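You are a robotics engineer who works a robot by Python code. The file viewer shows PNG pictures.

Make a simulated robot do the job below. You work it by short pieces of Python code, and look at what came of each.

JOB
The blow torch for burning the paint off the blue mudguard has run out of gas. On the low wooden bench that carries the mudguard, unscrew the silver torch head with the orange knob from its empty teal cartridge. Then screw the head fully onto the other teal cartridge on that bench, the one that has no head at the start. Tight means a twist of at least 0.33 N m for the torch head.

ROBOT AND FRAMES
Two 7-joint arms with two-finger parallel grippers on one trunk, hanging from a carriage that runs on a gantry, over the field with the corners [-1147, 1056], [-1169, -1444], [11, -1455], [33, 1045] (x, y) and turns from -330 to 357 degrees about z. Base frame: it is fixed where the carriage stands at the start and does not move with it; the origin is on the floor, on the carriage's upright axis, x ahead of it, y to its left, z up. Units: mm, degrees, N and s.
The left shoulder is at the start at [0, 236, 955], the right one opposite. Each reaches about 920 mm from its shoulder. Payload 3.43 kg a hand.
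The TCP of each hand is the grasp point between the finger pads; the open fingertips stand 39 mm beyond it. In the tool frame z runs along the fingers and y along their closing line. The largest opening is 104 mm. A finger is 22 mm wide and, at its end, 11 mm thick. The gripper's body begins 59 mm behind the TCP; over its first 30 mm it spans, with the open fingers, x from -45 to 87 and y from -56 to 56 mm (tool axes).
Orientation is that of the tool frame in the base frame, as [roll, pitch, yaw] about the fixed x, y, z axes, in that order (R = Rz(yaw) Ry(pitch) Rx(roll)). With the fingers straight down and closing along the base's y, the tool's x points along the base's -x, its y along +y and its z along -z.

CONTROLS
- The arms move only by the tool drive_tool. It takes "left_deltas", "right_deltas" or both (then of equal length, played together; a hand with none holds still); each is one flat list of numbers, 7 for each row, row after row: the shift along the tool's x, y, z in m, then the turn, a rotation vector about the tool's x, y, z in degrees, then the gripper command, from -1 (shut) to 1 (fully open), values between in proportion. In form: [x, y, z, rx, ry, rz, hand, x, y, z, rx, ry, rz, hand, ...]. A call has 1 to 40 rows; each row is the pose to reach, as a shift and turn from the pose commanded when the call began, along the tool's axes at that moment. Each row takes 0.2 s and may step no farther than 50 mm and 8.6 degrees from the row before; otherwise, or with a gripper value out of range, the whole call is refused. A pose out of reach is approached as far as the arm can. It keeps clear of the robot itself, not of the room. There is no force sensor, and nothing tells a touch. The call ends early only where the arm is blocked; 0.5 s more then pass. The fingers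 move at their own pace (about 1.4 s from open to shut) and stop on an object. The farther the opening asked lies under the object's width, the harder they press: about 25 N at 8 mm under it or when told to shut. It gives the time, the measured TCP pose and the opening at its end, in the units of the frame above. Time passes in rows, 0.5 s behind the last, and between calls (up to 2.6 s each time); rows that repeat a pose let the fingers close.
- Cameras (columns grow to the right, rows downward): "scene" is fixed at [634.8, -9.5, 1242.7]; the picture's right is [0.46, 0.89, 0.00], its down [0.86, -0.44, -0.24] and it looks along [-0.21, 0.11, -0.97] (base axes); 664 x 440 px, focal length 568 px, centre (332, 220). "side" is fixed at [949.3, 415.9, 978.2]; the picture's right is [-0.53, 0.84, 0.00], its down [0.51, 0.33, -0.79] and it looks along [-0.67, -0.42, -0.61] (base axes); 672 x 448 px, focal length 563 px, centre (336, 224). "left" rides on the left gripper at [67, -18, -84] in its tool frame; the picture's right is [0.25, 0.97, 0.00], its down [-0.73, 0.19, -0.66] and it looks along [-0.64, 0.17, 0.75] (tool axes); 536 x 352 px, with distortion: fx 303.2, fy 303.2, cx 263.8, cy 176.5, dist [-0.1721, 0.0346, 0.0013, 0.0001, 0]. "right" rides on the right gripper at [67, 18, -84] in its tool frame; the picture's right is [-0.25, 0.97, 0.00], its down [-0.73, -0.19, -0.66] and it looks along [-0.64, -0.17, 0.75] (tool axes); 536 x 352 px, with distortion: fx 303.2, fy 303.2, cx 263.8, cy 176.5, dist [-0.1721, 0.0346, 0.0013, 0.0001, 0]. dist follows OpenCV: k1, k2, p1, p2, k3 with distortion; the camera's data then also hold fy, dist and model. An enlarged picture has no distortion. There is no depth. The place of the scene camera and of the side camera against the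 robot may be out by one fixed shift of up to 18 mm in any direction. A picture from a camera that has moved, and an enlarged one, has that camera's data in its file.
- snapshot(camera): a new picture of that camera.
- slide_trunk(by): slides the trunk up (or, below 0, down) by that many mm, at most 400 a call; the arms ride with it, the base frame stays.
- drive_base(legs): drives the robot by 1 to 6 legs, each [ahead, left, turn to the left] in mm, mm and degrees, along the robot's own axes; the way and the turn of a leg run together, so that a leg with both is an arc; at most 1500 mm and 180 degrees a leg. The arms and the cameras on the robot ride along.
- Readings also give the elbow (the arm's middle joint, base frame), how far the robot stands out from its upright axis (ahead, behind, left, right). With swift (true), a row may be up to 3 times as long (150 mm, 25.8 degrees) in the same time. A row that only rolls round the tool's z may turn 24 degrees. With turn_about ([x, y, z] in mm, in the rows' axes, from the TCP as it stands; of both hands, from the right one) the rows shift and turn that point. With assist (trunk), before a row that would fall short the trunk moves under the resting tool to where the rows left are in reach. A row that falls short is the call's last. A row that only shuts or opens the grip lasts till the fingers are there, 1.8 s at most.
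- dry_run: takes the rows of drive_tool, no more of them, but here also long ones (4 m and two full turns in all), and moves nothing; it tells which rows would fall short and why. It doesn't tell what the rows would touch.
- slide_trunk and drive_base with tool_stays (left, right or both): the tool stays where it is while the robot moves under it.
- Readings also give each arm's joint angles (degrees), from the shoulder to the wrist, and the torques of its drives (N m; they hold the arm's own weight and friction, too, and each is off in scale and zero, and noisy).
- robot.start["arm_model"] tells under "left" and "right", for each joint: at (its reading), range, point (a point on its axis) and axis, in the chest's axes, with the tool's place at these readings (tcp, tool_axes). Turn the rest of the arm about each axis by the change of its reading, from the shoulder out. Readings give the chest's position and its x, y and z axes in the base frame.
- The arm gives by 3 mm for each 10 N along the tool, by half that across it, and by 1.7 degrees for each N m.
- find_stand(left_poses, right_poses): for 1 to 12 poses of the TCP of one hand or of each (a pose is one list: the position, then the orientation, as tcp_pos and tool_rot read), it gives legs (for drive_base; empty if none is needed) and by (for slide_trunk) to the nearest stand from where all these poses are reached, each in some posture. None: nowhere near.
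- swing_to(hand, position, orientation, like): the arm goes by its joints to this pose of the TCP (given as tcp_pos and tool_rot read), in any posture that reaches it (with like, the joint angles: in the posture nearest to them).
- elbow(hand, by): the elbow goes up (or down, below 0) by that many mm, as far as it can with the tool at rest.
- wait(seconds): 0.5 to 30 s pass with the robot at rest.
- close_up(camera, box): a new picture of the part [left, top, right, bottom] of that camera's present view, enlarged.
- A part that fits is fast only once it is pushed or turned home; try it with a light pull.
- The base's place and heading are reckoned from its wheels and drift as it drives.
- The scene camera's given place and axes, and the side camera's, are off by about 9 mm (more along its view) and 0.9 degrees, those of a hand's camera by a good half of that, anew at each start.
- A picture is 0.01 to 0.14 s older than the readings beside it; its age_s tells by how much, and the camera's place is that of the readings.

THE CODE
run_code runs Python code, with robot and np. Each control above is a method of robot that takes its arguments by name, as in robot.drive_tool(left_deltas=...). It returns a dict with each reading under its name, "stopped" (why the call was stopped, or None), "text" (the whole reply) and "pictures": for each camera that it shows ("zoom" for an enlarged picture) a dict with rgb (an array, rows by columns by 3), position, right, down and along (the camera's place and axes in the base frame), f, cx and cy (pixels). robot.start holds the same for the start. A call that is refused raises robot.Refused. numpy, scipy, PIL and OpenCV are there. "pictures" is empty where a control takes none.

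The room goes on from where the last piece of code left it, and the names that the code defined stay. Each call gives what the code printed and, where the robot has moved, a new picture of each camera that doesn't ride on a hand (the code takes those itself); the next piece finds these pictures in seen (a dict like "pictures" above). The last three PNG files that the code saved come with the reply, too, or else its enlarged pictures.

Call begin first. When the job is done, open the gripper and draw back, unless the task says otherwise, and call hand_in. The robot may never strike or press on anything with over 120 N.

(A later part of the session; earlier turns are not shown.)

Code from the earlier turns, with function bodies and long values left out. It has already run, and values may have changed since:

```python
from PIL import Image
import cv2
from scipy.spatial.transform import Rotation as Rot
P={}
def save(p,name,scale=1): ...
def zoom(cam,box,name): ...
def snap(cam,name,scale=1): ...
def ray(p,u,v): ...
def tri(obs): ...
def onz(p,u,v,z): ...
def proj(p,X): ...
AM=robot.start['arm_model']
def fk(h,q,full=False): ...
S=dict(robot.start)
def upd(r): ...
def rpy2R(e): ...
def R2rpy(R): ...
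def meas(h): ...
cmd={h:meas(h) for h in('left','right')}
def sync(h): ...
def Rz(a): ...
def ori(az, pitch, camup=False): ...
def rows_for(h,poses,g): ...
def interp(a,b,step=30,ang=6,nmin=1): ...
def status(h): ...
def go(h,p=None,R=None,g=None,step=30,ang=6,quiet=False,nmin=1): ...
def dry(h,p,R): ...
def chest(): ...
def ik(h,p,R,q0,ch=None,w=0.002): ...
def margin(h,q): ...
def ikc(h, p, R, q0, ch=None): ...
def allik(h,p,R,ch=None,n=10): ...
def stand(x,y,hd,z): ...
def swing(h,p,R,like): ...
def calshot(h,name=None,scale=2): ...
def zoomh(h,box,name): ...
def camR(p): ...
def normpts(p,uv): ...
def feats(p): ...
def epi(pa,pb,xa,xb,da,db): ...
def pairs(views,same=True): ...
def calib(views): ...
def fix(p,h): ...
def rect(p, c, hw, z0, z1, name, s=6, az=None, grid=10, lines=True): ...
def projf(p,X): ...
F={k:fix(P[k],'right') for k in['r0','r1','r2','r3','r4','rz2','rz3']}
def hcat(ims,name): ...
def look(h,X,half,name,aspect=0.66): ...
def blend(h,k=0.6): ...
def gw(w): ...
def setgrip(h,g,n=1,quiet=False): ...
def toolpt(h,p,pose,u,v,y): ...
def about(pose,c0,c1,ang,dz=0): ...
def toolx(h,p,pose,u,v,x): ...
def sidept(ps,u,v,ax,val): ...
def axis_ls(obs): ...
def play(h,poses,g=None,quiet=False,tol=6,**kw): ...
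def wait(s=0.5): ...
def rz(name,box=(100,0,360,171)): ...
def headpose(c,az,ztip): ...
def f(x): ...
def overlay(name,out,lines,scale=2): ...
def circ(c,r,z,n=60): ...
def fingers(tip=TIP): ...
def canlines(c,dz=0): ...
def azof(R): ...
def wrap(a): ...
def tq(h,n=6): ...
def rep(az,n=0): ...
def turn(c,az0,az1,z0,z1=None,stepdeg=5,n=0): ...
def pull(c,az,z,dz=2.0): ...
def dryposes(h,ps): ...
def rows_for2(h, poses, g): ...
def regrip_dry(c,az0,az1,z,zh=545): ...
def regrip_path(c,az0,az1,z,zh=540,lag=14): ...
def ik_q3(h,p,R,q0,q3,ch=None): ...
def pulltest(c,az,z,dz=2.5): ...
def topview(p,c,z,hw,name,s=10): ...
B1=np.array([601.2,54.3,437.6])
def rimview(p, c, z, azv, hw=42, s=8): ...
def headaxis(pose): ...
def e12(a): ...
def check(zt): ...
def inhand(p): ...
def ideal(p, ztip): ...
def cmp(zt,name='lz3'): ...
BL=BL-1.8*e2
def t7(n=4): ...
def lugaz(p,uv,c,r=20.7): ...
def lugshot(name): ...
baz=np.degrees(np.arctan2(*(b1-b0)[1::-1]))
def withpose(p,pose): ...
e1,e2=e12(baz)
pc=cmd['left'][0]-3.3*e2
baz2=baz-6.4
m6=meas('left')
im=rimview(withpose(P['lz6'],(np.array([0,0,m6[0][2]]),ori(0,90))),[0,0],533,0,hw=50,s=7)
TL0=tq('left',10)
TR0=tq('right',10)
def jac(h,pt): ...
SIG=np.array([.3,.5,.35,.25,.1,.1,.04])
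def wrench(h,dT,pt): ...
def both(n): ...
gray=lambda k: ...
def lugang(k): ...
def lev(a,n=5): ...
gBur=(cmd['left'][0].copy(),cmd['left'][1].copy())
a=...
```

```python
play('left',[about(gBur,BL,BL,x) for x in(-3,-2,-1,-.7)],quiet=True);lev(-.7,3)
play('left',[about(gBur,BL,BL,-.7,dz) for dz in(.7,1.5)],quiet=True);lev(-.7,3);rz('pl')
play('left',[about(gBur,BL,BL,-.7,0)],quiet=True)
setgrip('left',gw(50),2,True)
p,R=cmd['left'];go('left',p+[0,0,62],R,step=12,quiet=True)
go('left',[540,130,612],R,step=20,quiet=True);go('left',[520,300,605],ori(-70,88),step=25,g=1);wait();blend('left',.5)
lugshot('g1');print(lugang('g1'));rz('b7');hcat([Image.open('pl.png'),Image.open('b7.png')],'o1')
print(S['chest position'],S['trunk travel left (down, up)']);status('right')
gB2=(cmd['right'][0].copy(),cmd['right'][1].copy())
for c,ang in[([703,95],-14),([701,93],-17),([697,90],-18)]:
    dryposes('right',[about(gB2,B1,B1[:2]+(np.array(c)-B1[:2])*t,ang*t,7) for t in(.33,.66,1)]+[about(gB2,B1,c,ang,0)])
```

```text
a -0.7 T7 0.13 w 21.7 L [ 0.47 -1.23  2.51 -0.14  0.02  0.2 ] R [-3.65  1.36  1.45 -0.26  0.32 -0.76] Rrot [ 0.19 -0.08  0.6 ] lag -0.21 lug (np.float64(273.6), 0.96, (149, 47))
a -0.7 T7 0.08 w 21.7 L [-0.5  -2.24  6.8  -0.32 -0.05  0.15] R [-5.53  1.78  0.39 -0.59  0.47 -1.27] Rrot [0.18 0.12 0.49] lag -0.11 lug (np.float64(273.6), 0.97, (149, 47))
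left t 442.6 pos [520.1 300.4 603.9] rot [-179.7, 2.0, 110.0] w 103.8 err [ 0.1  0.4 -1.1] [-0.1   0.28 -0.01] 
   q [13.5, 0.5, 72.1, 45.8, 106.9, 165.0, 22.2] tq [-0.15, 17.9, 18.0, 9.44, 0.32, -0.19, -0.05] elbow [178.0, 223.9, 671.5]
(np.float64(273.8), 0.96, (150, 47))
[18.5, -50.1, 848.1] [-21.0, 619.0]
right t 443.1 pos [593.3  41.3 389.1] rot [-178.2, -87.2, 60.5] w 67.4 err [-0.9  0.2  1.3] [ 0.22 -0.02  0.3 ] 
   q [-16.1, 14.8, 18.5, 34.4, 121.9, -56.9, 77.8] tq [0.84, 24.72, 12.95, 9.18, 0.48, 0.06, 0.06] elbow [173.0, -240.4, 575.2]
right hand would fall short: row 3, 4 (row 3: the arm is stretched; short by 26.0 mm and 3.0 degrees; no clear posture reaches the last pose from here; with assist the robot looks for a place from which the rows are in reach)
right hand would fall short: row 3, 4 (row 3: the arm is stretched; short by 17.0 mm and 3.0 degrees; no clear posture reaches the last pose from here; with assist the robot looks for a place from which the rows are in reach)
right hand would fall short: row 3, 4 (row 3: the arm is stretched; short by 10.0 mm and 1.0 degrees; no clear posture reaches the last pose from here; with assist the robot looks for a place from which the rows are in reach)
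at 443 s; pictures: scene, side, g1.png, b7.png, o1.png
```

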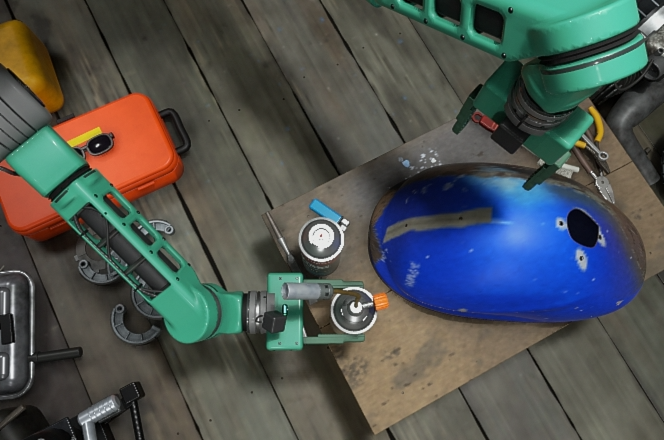

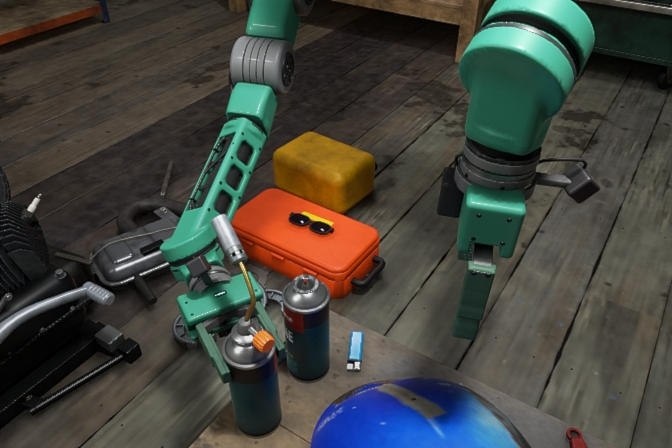

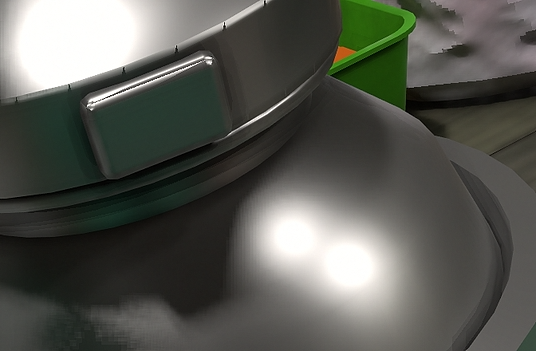

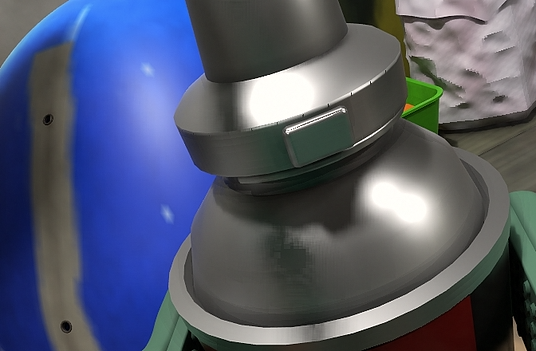

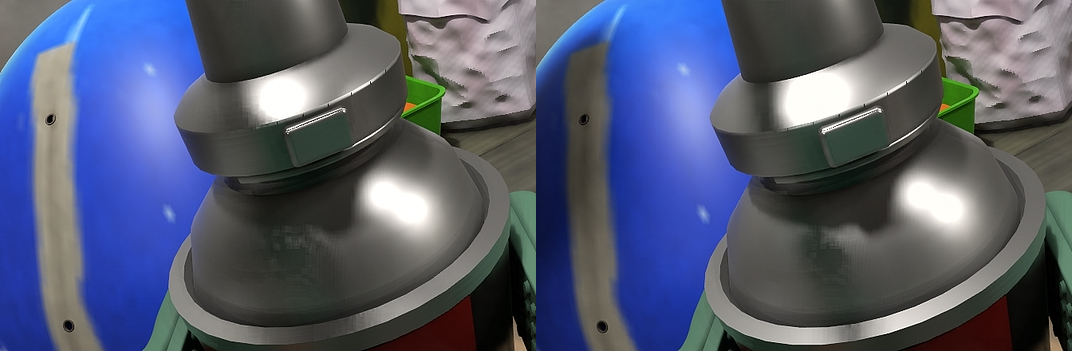

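```python
zB=np.mean([meas('right')[0][2],389.3,387.9])
play('right',[about(gB2,B1,B1,0,dz) for dz in(1.5,4,7,10,13)]);wait();rz('b8')
r=upd(robot.slide_trunk(by=-21,tool_stays='both'));wait();print(r['text']);status('right');rz('b9');hcat([Image.open(k+'.png') for k in('b7','b8','b9')],'o1')
for c,ang in[([703,95],-14),([701,93],-17),([697,90],-18),([692,87],-18)]:
    dryposes('right',[about(gB2,B1,B1[:2]+(np.array(c)-B1[:2])*t,ang*t,13) for t in(.33,.66,1)]+[about(gB2,B1,c,ang,-2)])
```

```text
right t 444.6 pos [594.8  41.4 401.2] rot [-176.9, -87.1, 59.1] w 67.4 err [0.6 0.3 0.4] [0.17 0.09 0.2 ] 
   q [-16.0, 12.4, 21.1, 36.6, 119.5, -56.2, 80.7] tq [0.4, 30.28, 16.31, 12.31, 1.25, -0.19, 0.02] elbow [166.4, -244.5, 573.9]
clock: 446.2
left_tcp_pos: [520.2, 300.2, 604.4]
left_tool_rot: [-179.7, 2.0, 110.0]
left_grip_width: 103.8
left_joint angles: [13.5, 0.2, 78.4, 39.7, 107.4, 164.6, 22.7]
left_joint torques: [0.29, 17.67, 17.44, 9.82, 0.5, -0.16, 0.06]
left_elbow: [179.5, 226.4, 674.2]
right_tcp_pos: [594.4, 41.5, 401.3]
right_tool_rot: [-175.4, -87.3, 57.7]
right_grip_width: 67.4
right_joint angles: [-16.1, 10.6, 20.2, 42.9, 116.4, -55.2, 85.0]
right_joint torques: [0.55, 30.39, 16.17, 12.11, 1.32, -0.21, -0.04]
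right_elbow: [155.5, -242.1, 550.7]
trunk travel left (down, up): [0.0, 640.0]
robot x, y, heading: [18.5, -50.2, -0.1]
stands out: [631.0, 94.0, 437.0, 324.0]
chest position: [17.7, -50.0, 831.9]
chest axes: [[1.0, 0.0002, -0.0002], [-0.0002, 1.0, 0.0], [0.0002, 0.0, 1.0]]
right t 446.7 pos [593.9  40.4 399.8] rot [-175.4, -87.3, 57.7] w 67.4 err [-0.3 -0.7 -1. ] [0.37 0.05 0.29] 
   q [-16.1, 10.6, 20.2, 42.8, 116.4, -55.2, 85.0] tq [0.61, 30.08, 16.37, 12.05, 1.33, -0.15, 0.0] elbow [155.5, -242.1, 550.7]
right hand would fall short: row 3, 4 (row 3: the arm is stretched; short by 5.0 mm and 1.0 degrees; no clear posture reaches the last pose from here; with assist the robot looks for a place from which the rows are in reach)
right hand would fall short: row 4 (row 4: the arm is stretched; short by 11.0 mm and 0.0 degrees; no clear posture reaches the last pose from here; with assist the robot looks for a place from which the rows are in reach)
every row is in reach
every row is in reach
at 447 s; pictures: scene, side, b8.png, b9.png, o1.png
```

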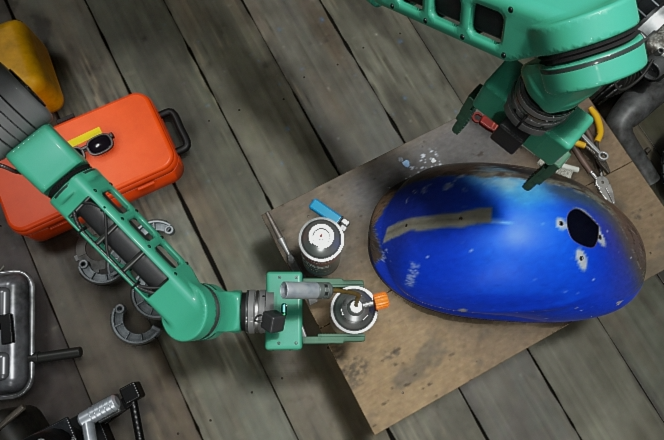

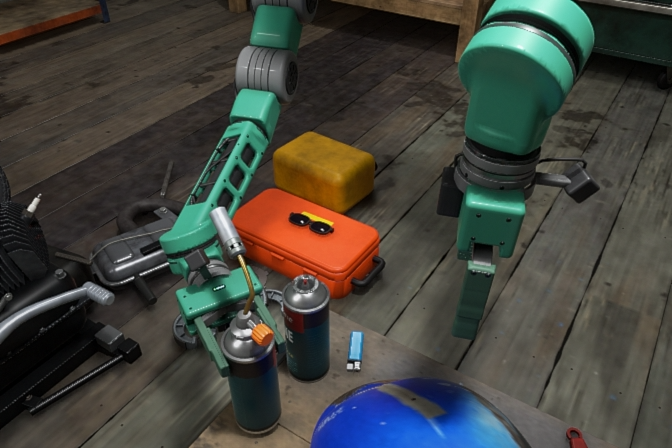

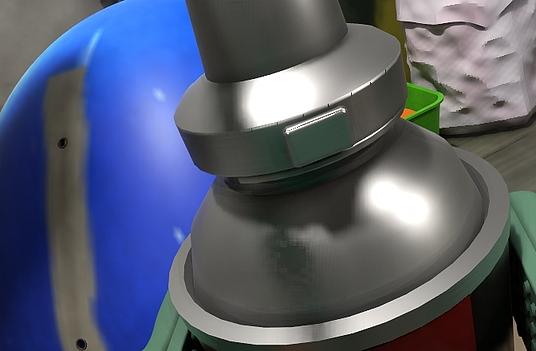

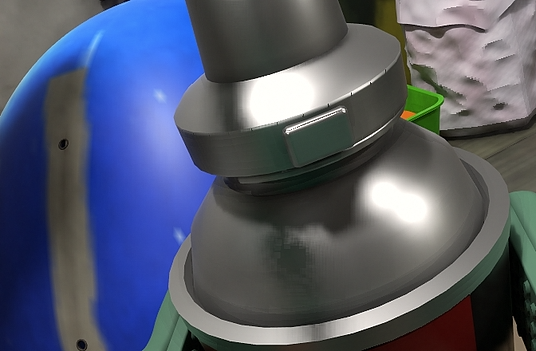

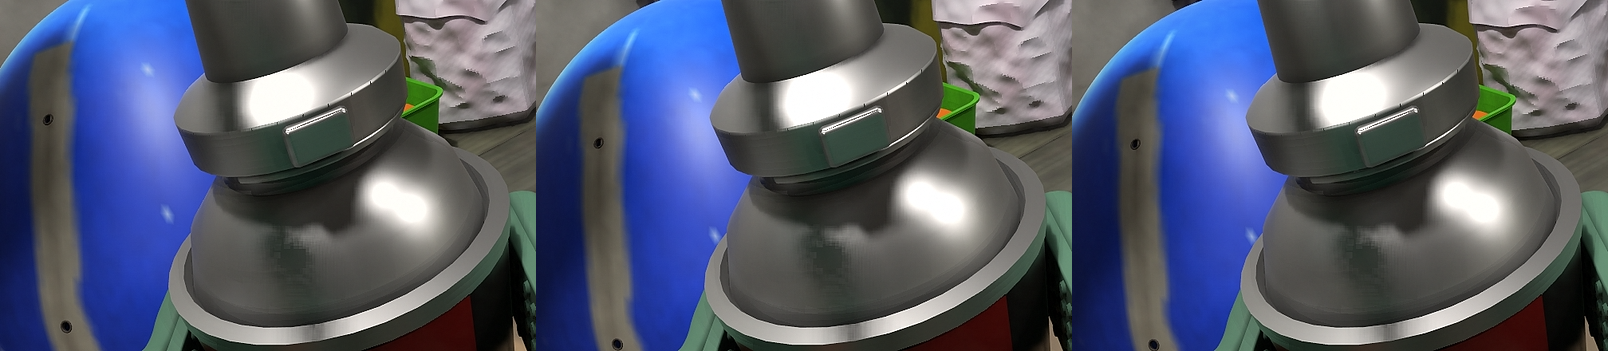

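```python
BE=np.array([694,88.])
play('right',[about(gB2,B1,B1[:2]+(BE-B1[:2])*t,-18*t,13) for t in (1-np.cos(np.linspace(0,np.pi,17)[1:]))/2]);wait()
play('right',[about(gB2,B1,BE,-18,dz) for dz in(11,9,7,5)],quiet=True);T0=tq('right',3);print(T0.round(2),meas('right')[0])
for dz in(3,1.5,0,-1.2,-2.4):
    play('right',[about(gB2,B1,BE,-18,dz)],quiet=True);T=tq('right',3);w=wrench('right',T-T0,np.r_[BE,387]);print(dz,meas('right')[0],w.round(2))
    if w[2]<-3.8: break
snap('right','r13',2)
```

```text
right t 451.0 pos [683.7  78.5 401.1] rot [-174.0, -87.2, 38.2] w 67.4 err [0.5 0.9 0.3] [0.36 0.05 0.19] 
   q [-22.7, 37.1, 0.7, 28.4, 140.9, -34.2, 51.9] tq [0.52, 37.82, 16.95, 11.94, 0.61, -0.95, 0.02] elbow [225.3, -196.6, 598.1]
[ 0.51 38.06 16.59 12.11  0.65 -1.11  0.01] [683.7  78.2 392.8]
3 [683.7  77.9 390.8] [ 8.35  2.86 -6.25  0.97 -0.89  0.95]
at 456 s; pictures: scene, side, r13.png
```

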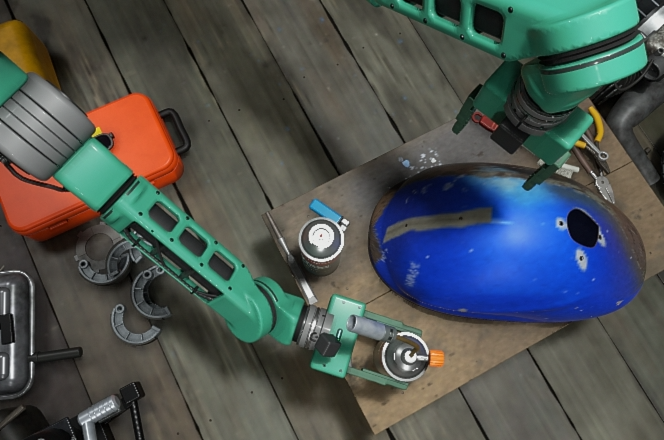

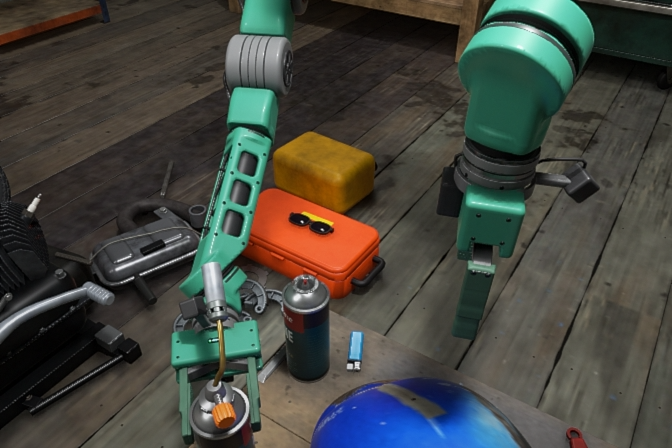

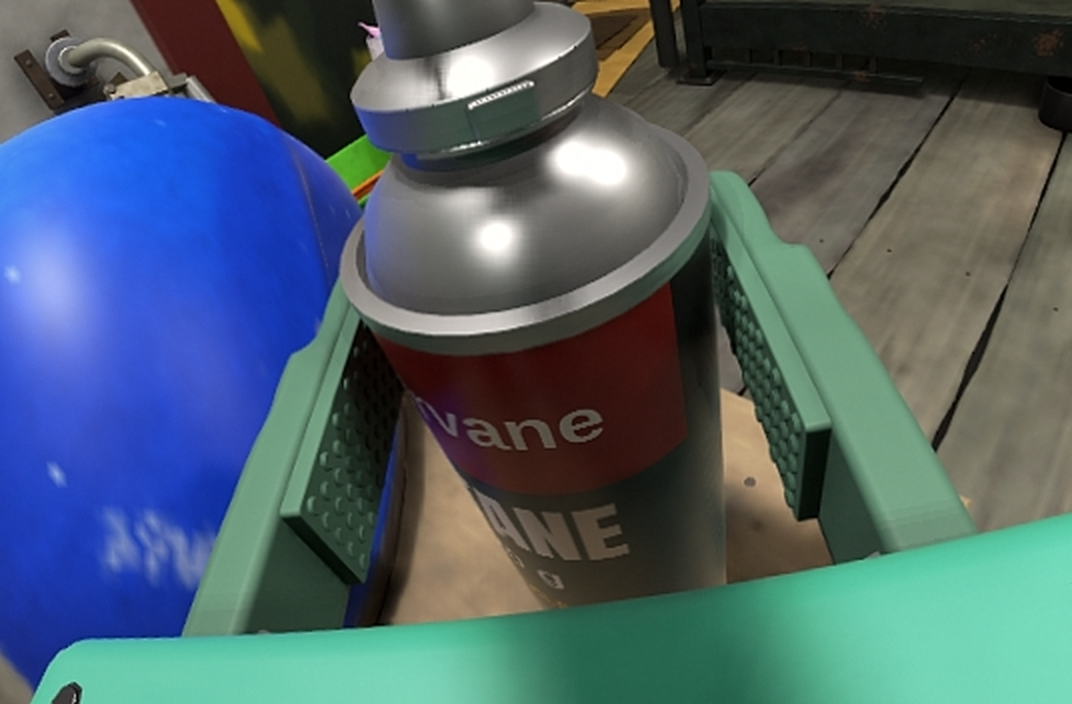

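```python
print(T.round(2))
for dz in(1.5,0,-1.2,-2.4,-3.5):
    play('right',[about(gB2,B1,BE,-18,dz)],quiet=True);T=tq('right',3);print(dz,meas('right')[0],T.round(2))
    if T[3]<10.5: break
```

```text
[ 0.74 38.38 16.54 11.96  0.62 -1.17  0.02]
1.5 [683.7  77.8 388.9] [ 0.63 38.4  16.55 11.94  0.67 -1.15  0.01]
0 [684.1  78.3 389. ] [ 1.19 32.36 13.08  8.92  0.4  -0.33  0.04]
at 461 s; pictures: scene, side
```

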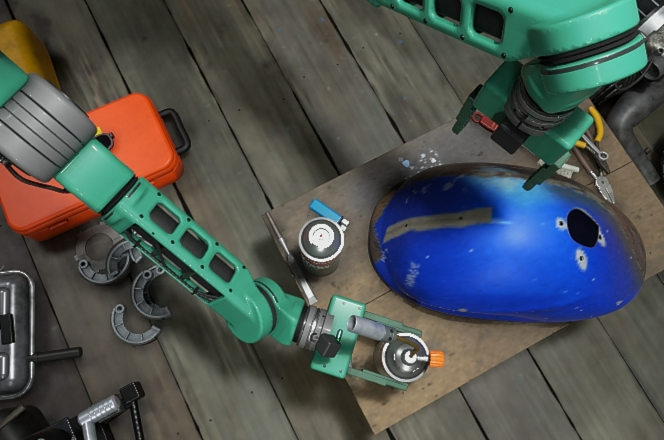

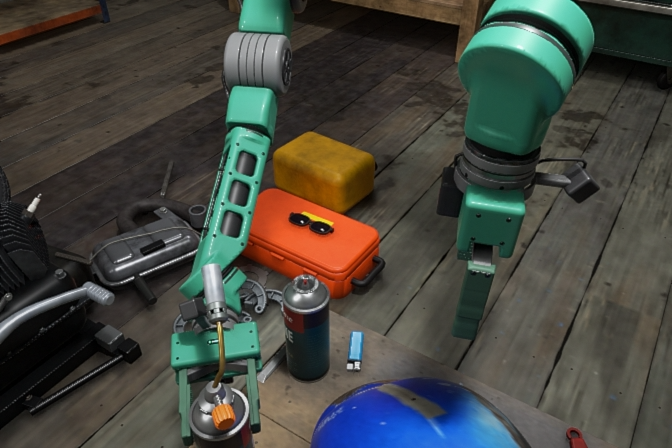

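```python
setgrip('right',gw(72),2,True);setgrip('right',gw(92),2,True)
p,R=cmd['right'];dd=R[:,2]*[1,1,0]
go('right',p-dd*75+[0,0,3],R,step=10,quiet=True)
go('right',[590,-70,415],ori(58,5,True),step=15,ang=3,g=1,quiet=True)
go('right',[520,-150,470],ori(60,0,True),step=20,ang=3);wait(2)
snap('right','r14',2)
P['sc_end']=robot.close_up(camera='scene',box=[250,170,470,410])['pictures']['zoom']
hcat([Image.fromarray(P['sc_ref']['rgb']),Image.fromarray(P['sc_end']['rgb'])],'o1')
zoom('side',[150,240,400,448],'s1')
```

```text
right t 470.4 pos [ 521.9 -150.7  467.9] rot [-103.4, -89.6, -16.7] w 103.9 err [ 1.9 -0.7 -2.1] [ 0.11  0.38 -0.1 ] 
   q [7.3, -18.7, 33.8, 71.0, 114.2, -79.7, 108.8] tq [0.06, 16.75, 12.38, 10.43, 1.13, 0.24, -0.03] elbow [45.5, -288.3, 532.2]
at 472 s; pictures: scene, side, r14.png, o1.png, s1.png
```

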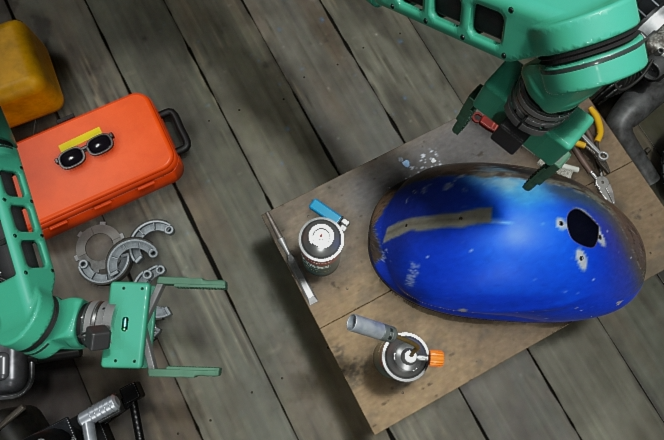

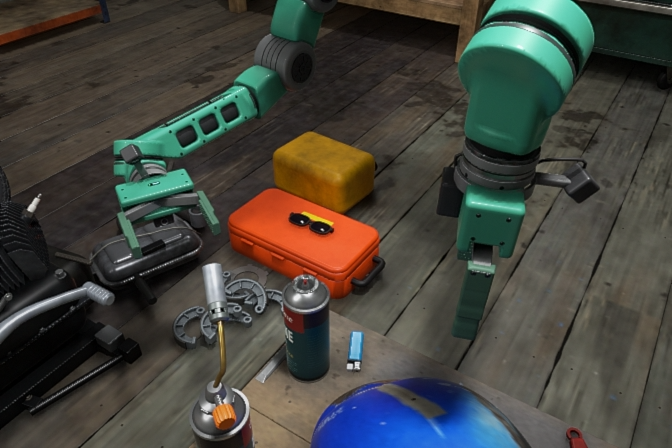

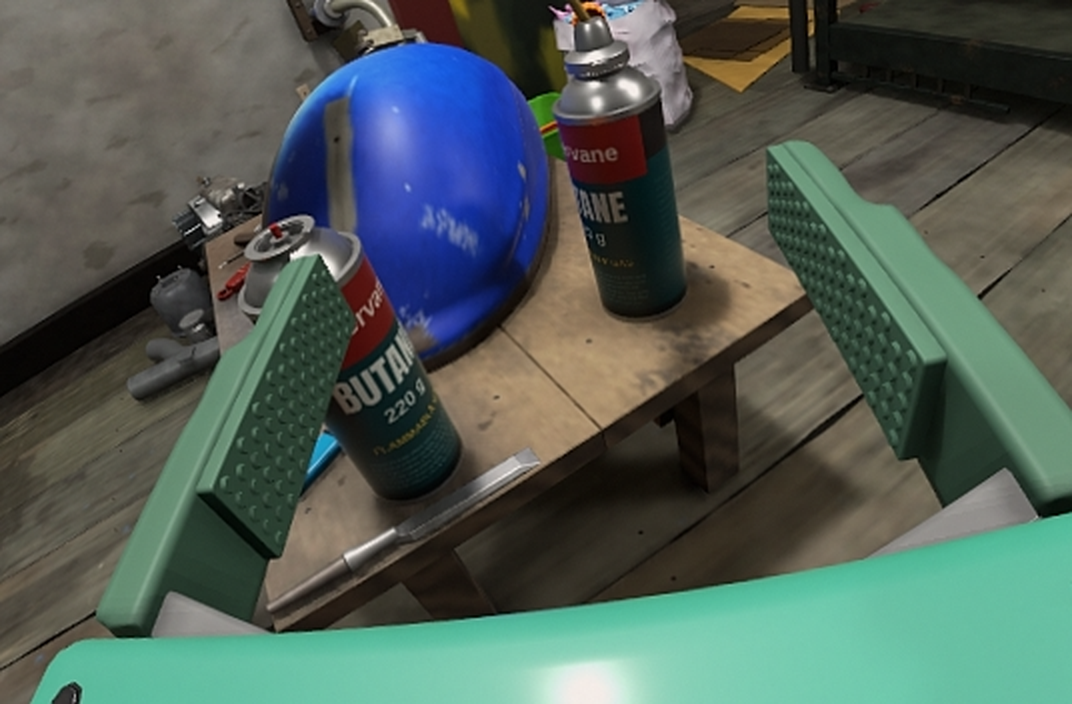

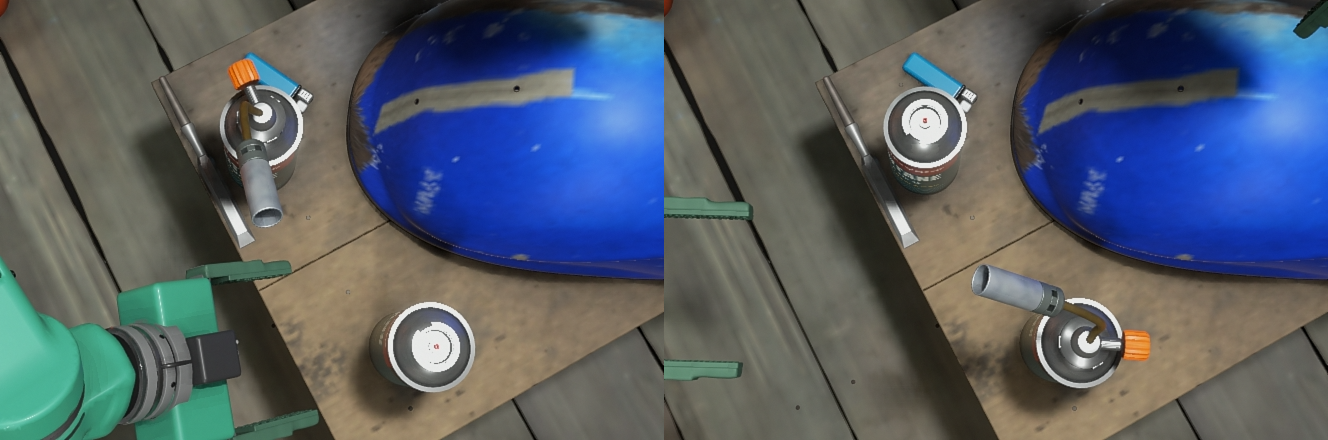

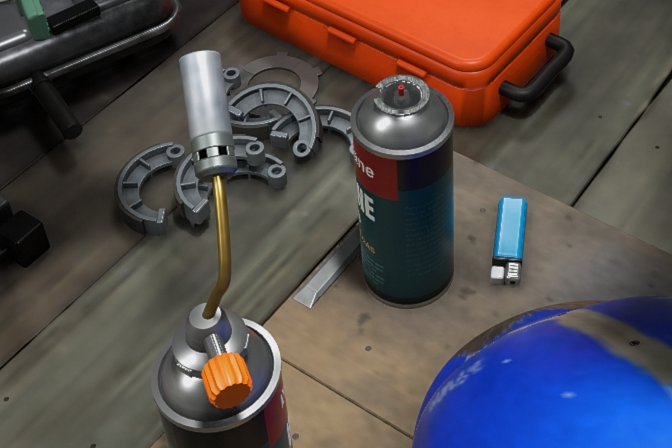

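Request:
hand_in()

```text
Handed in.
```

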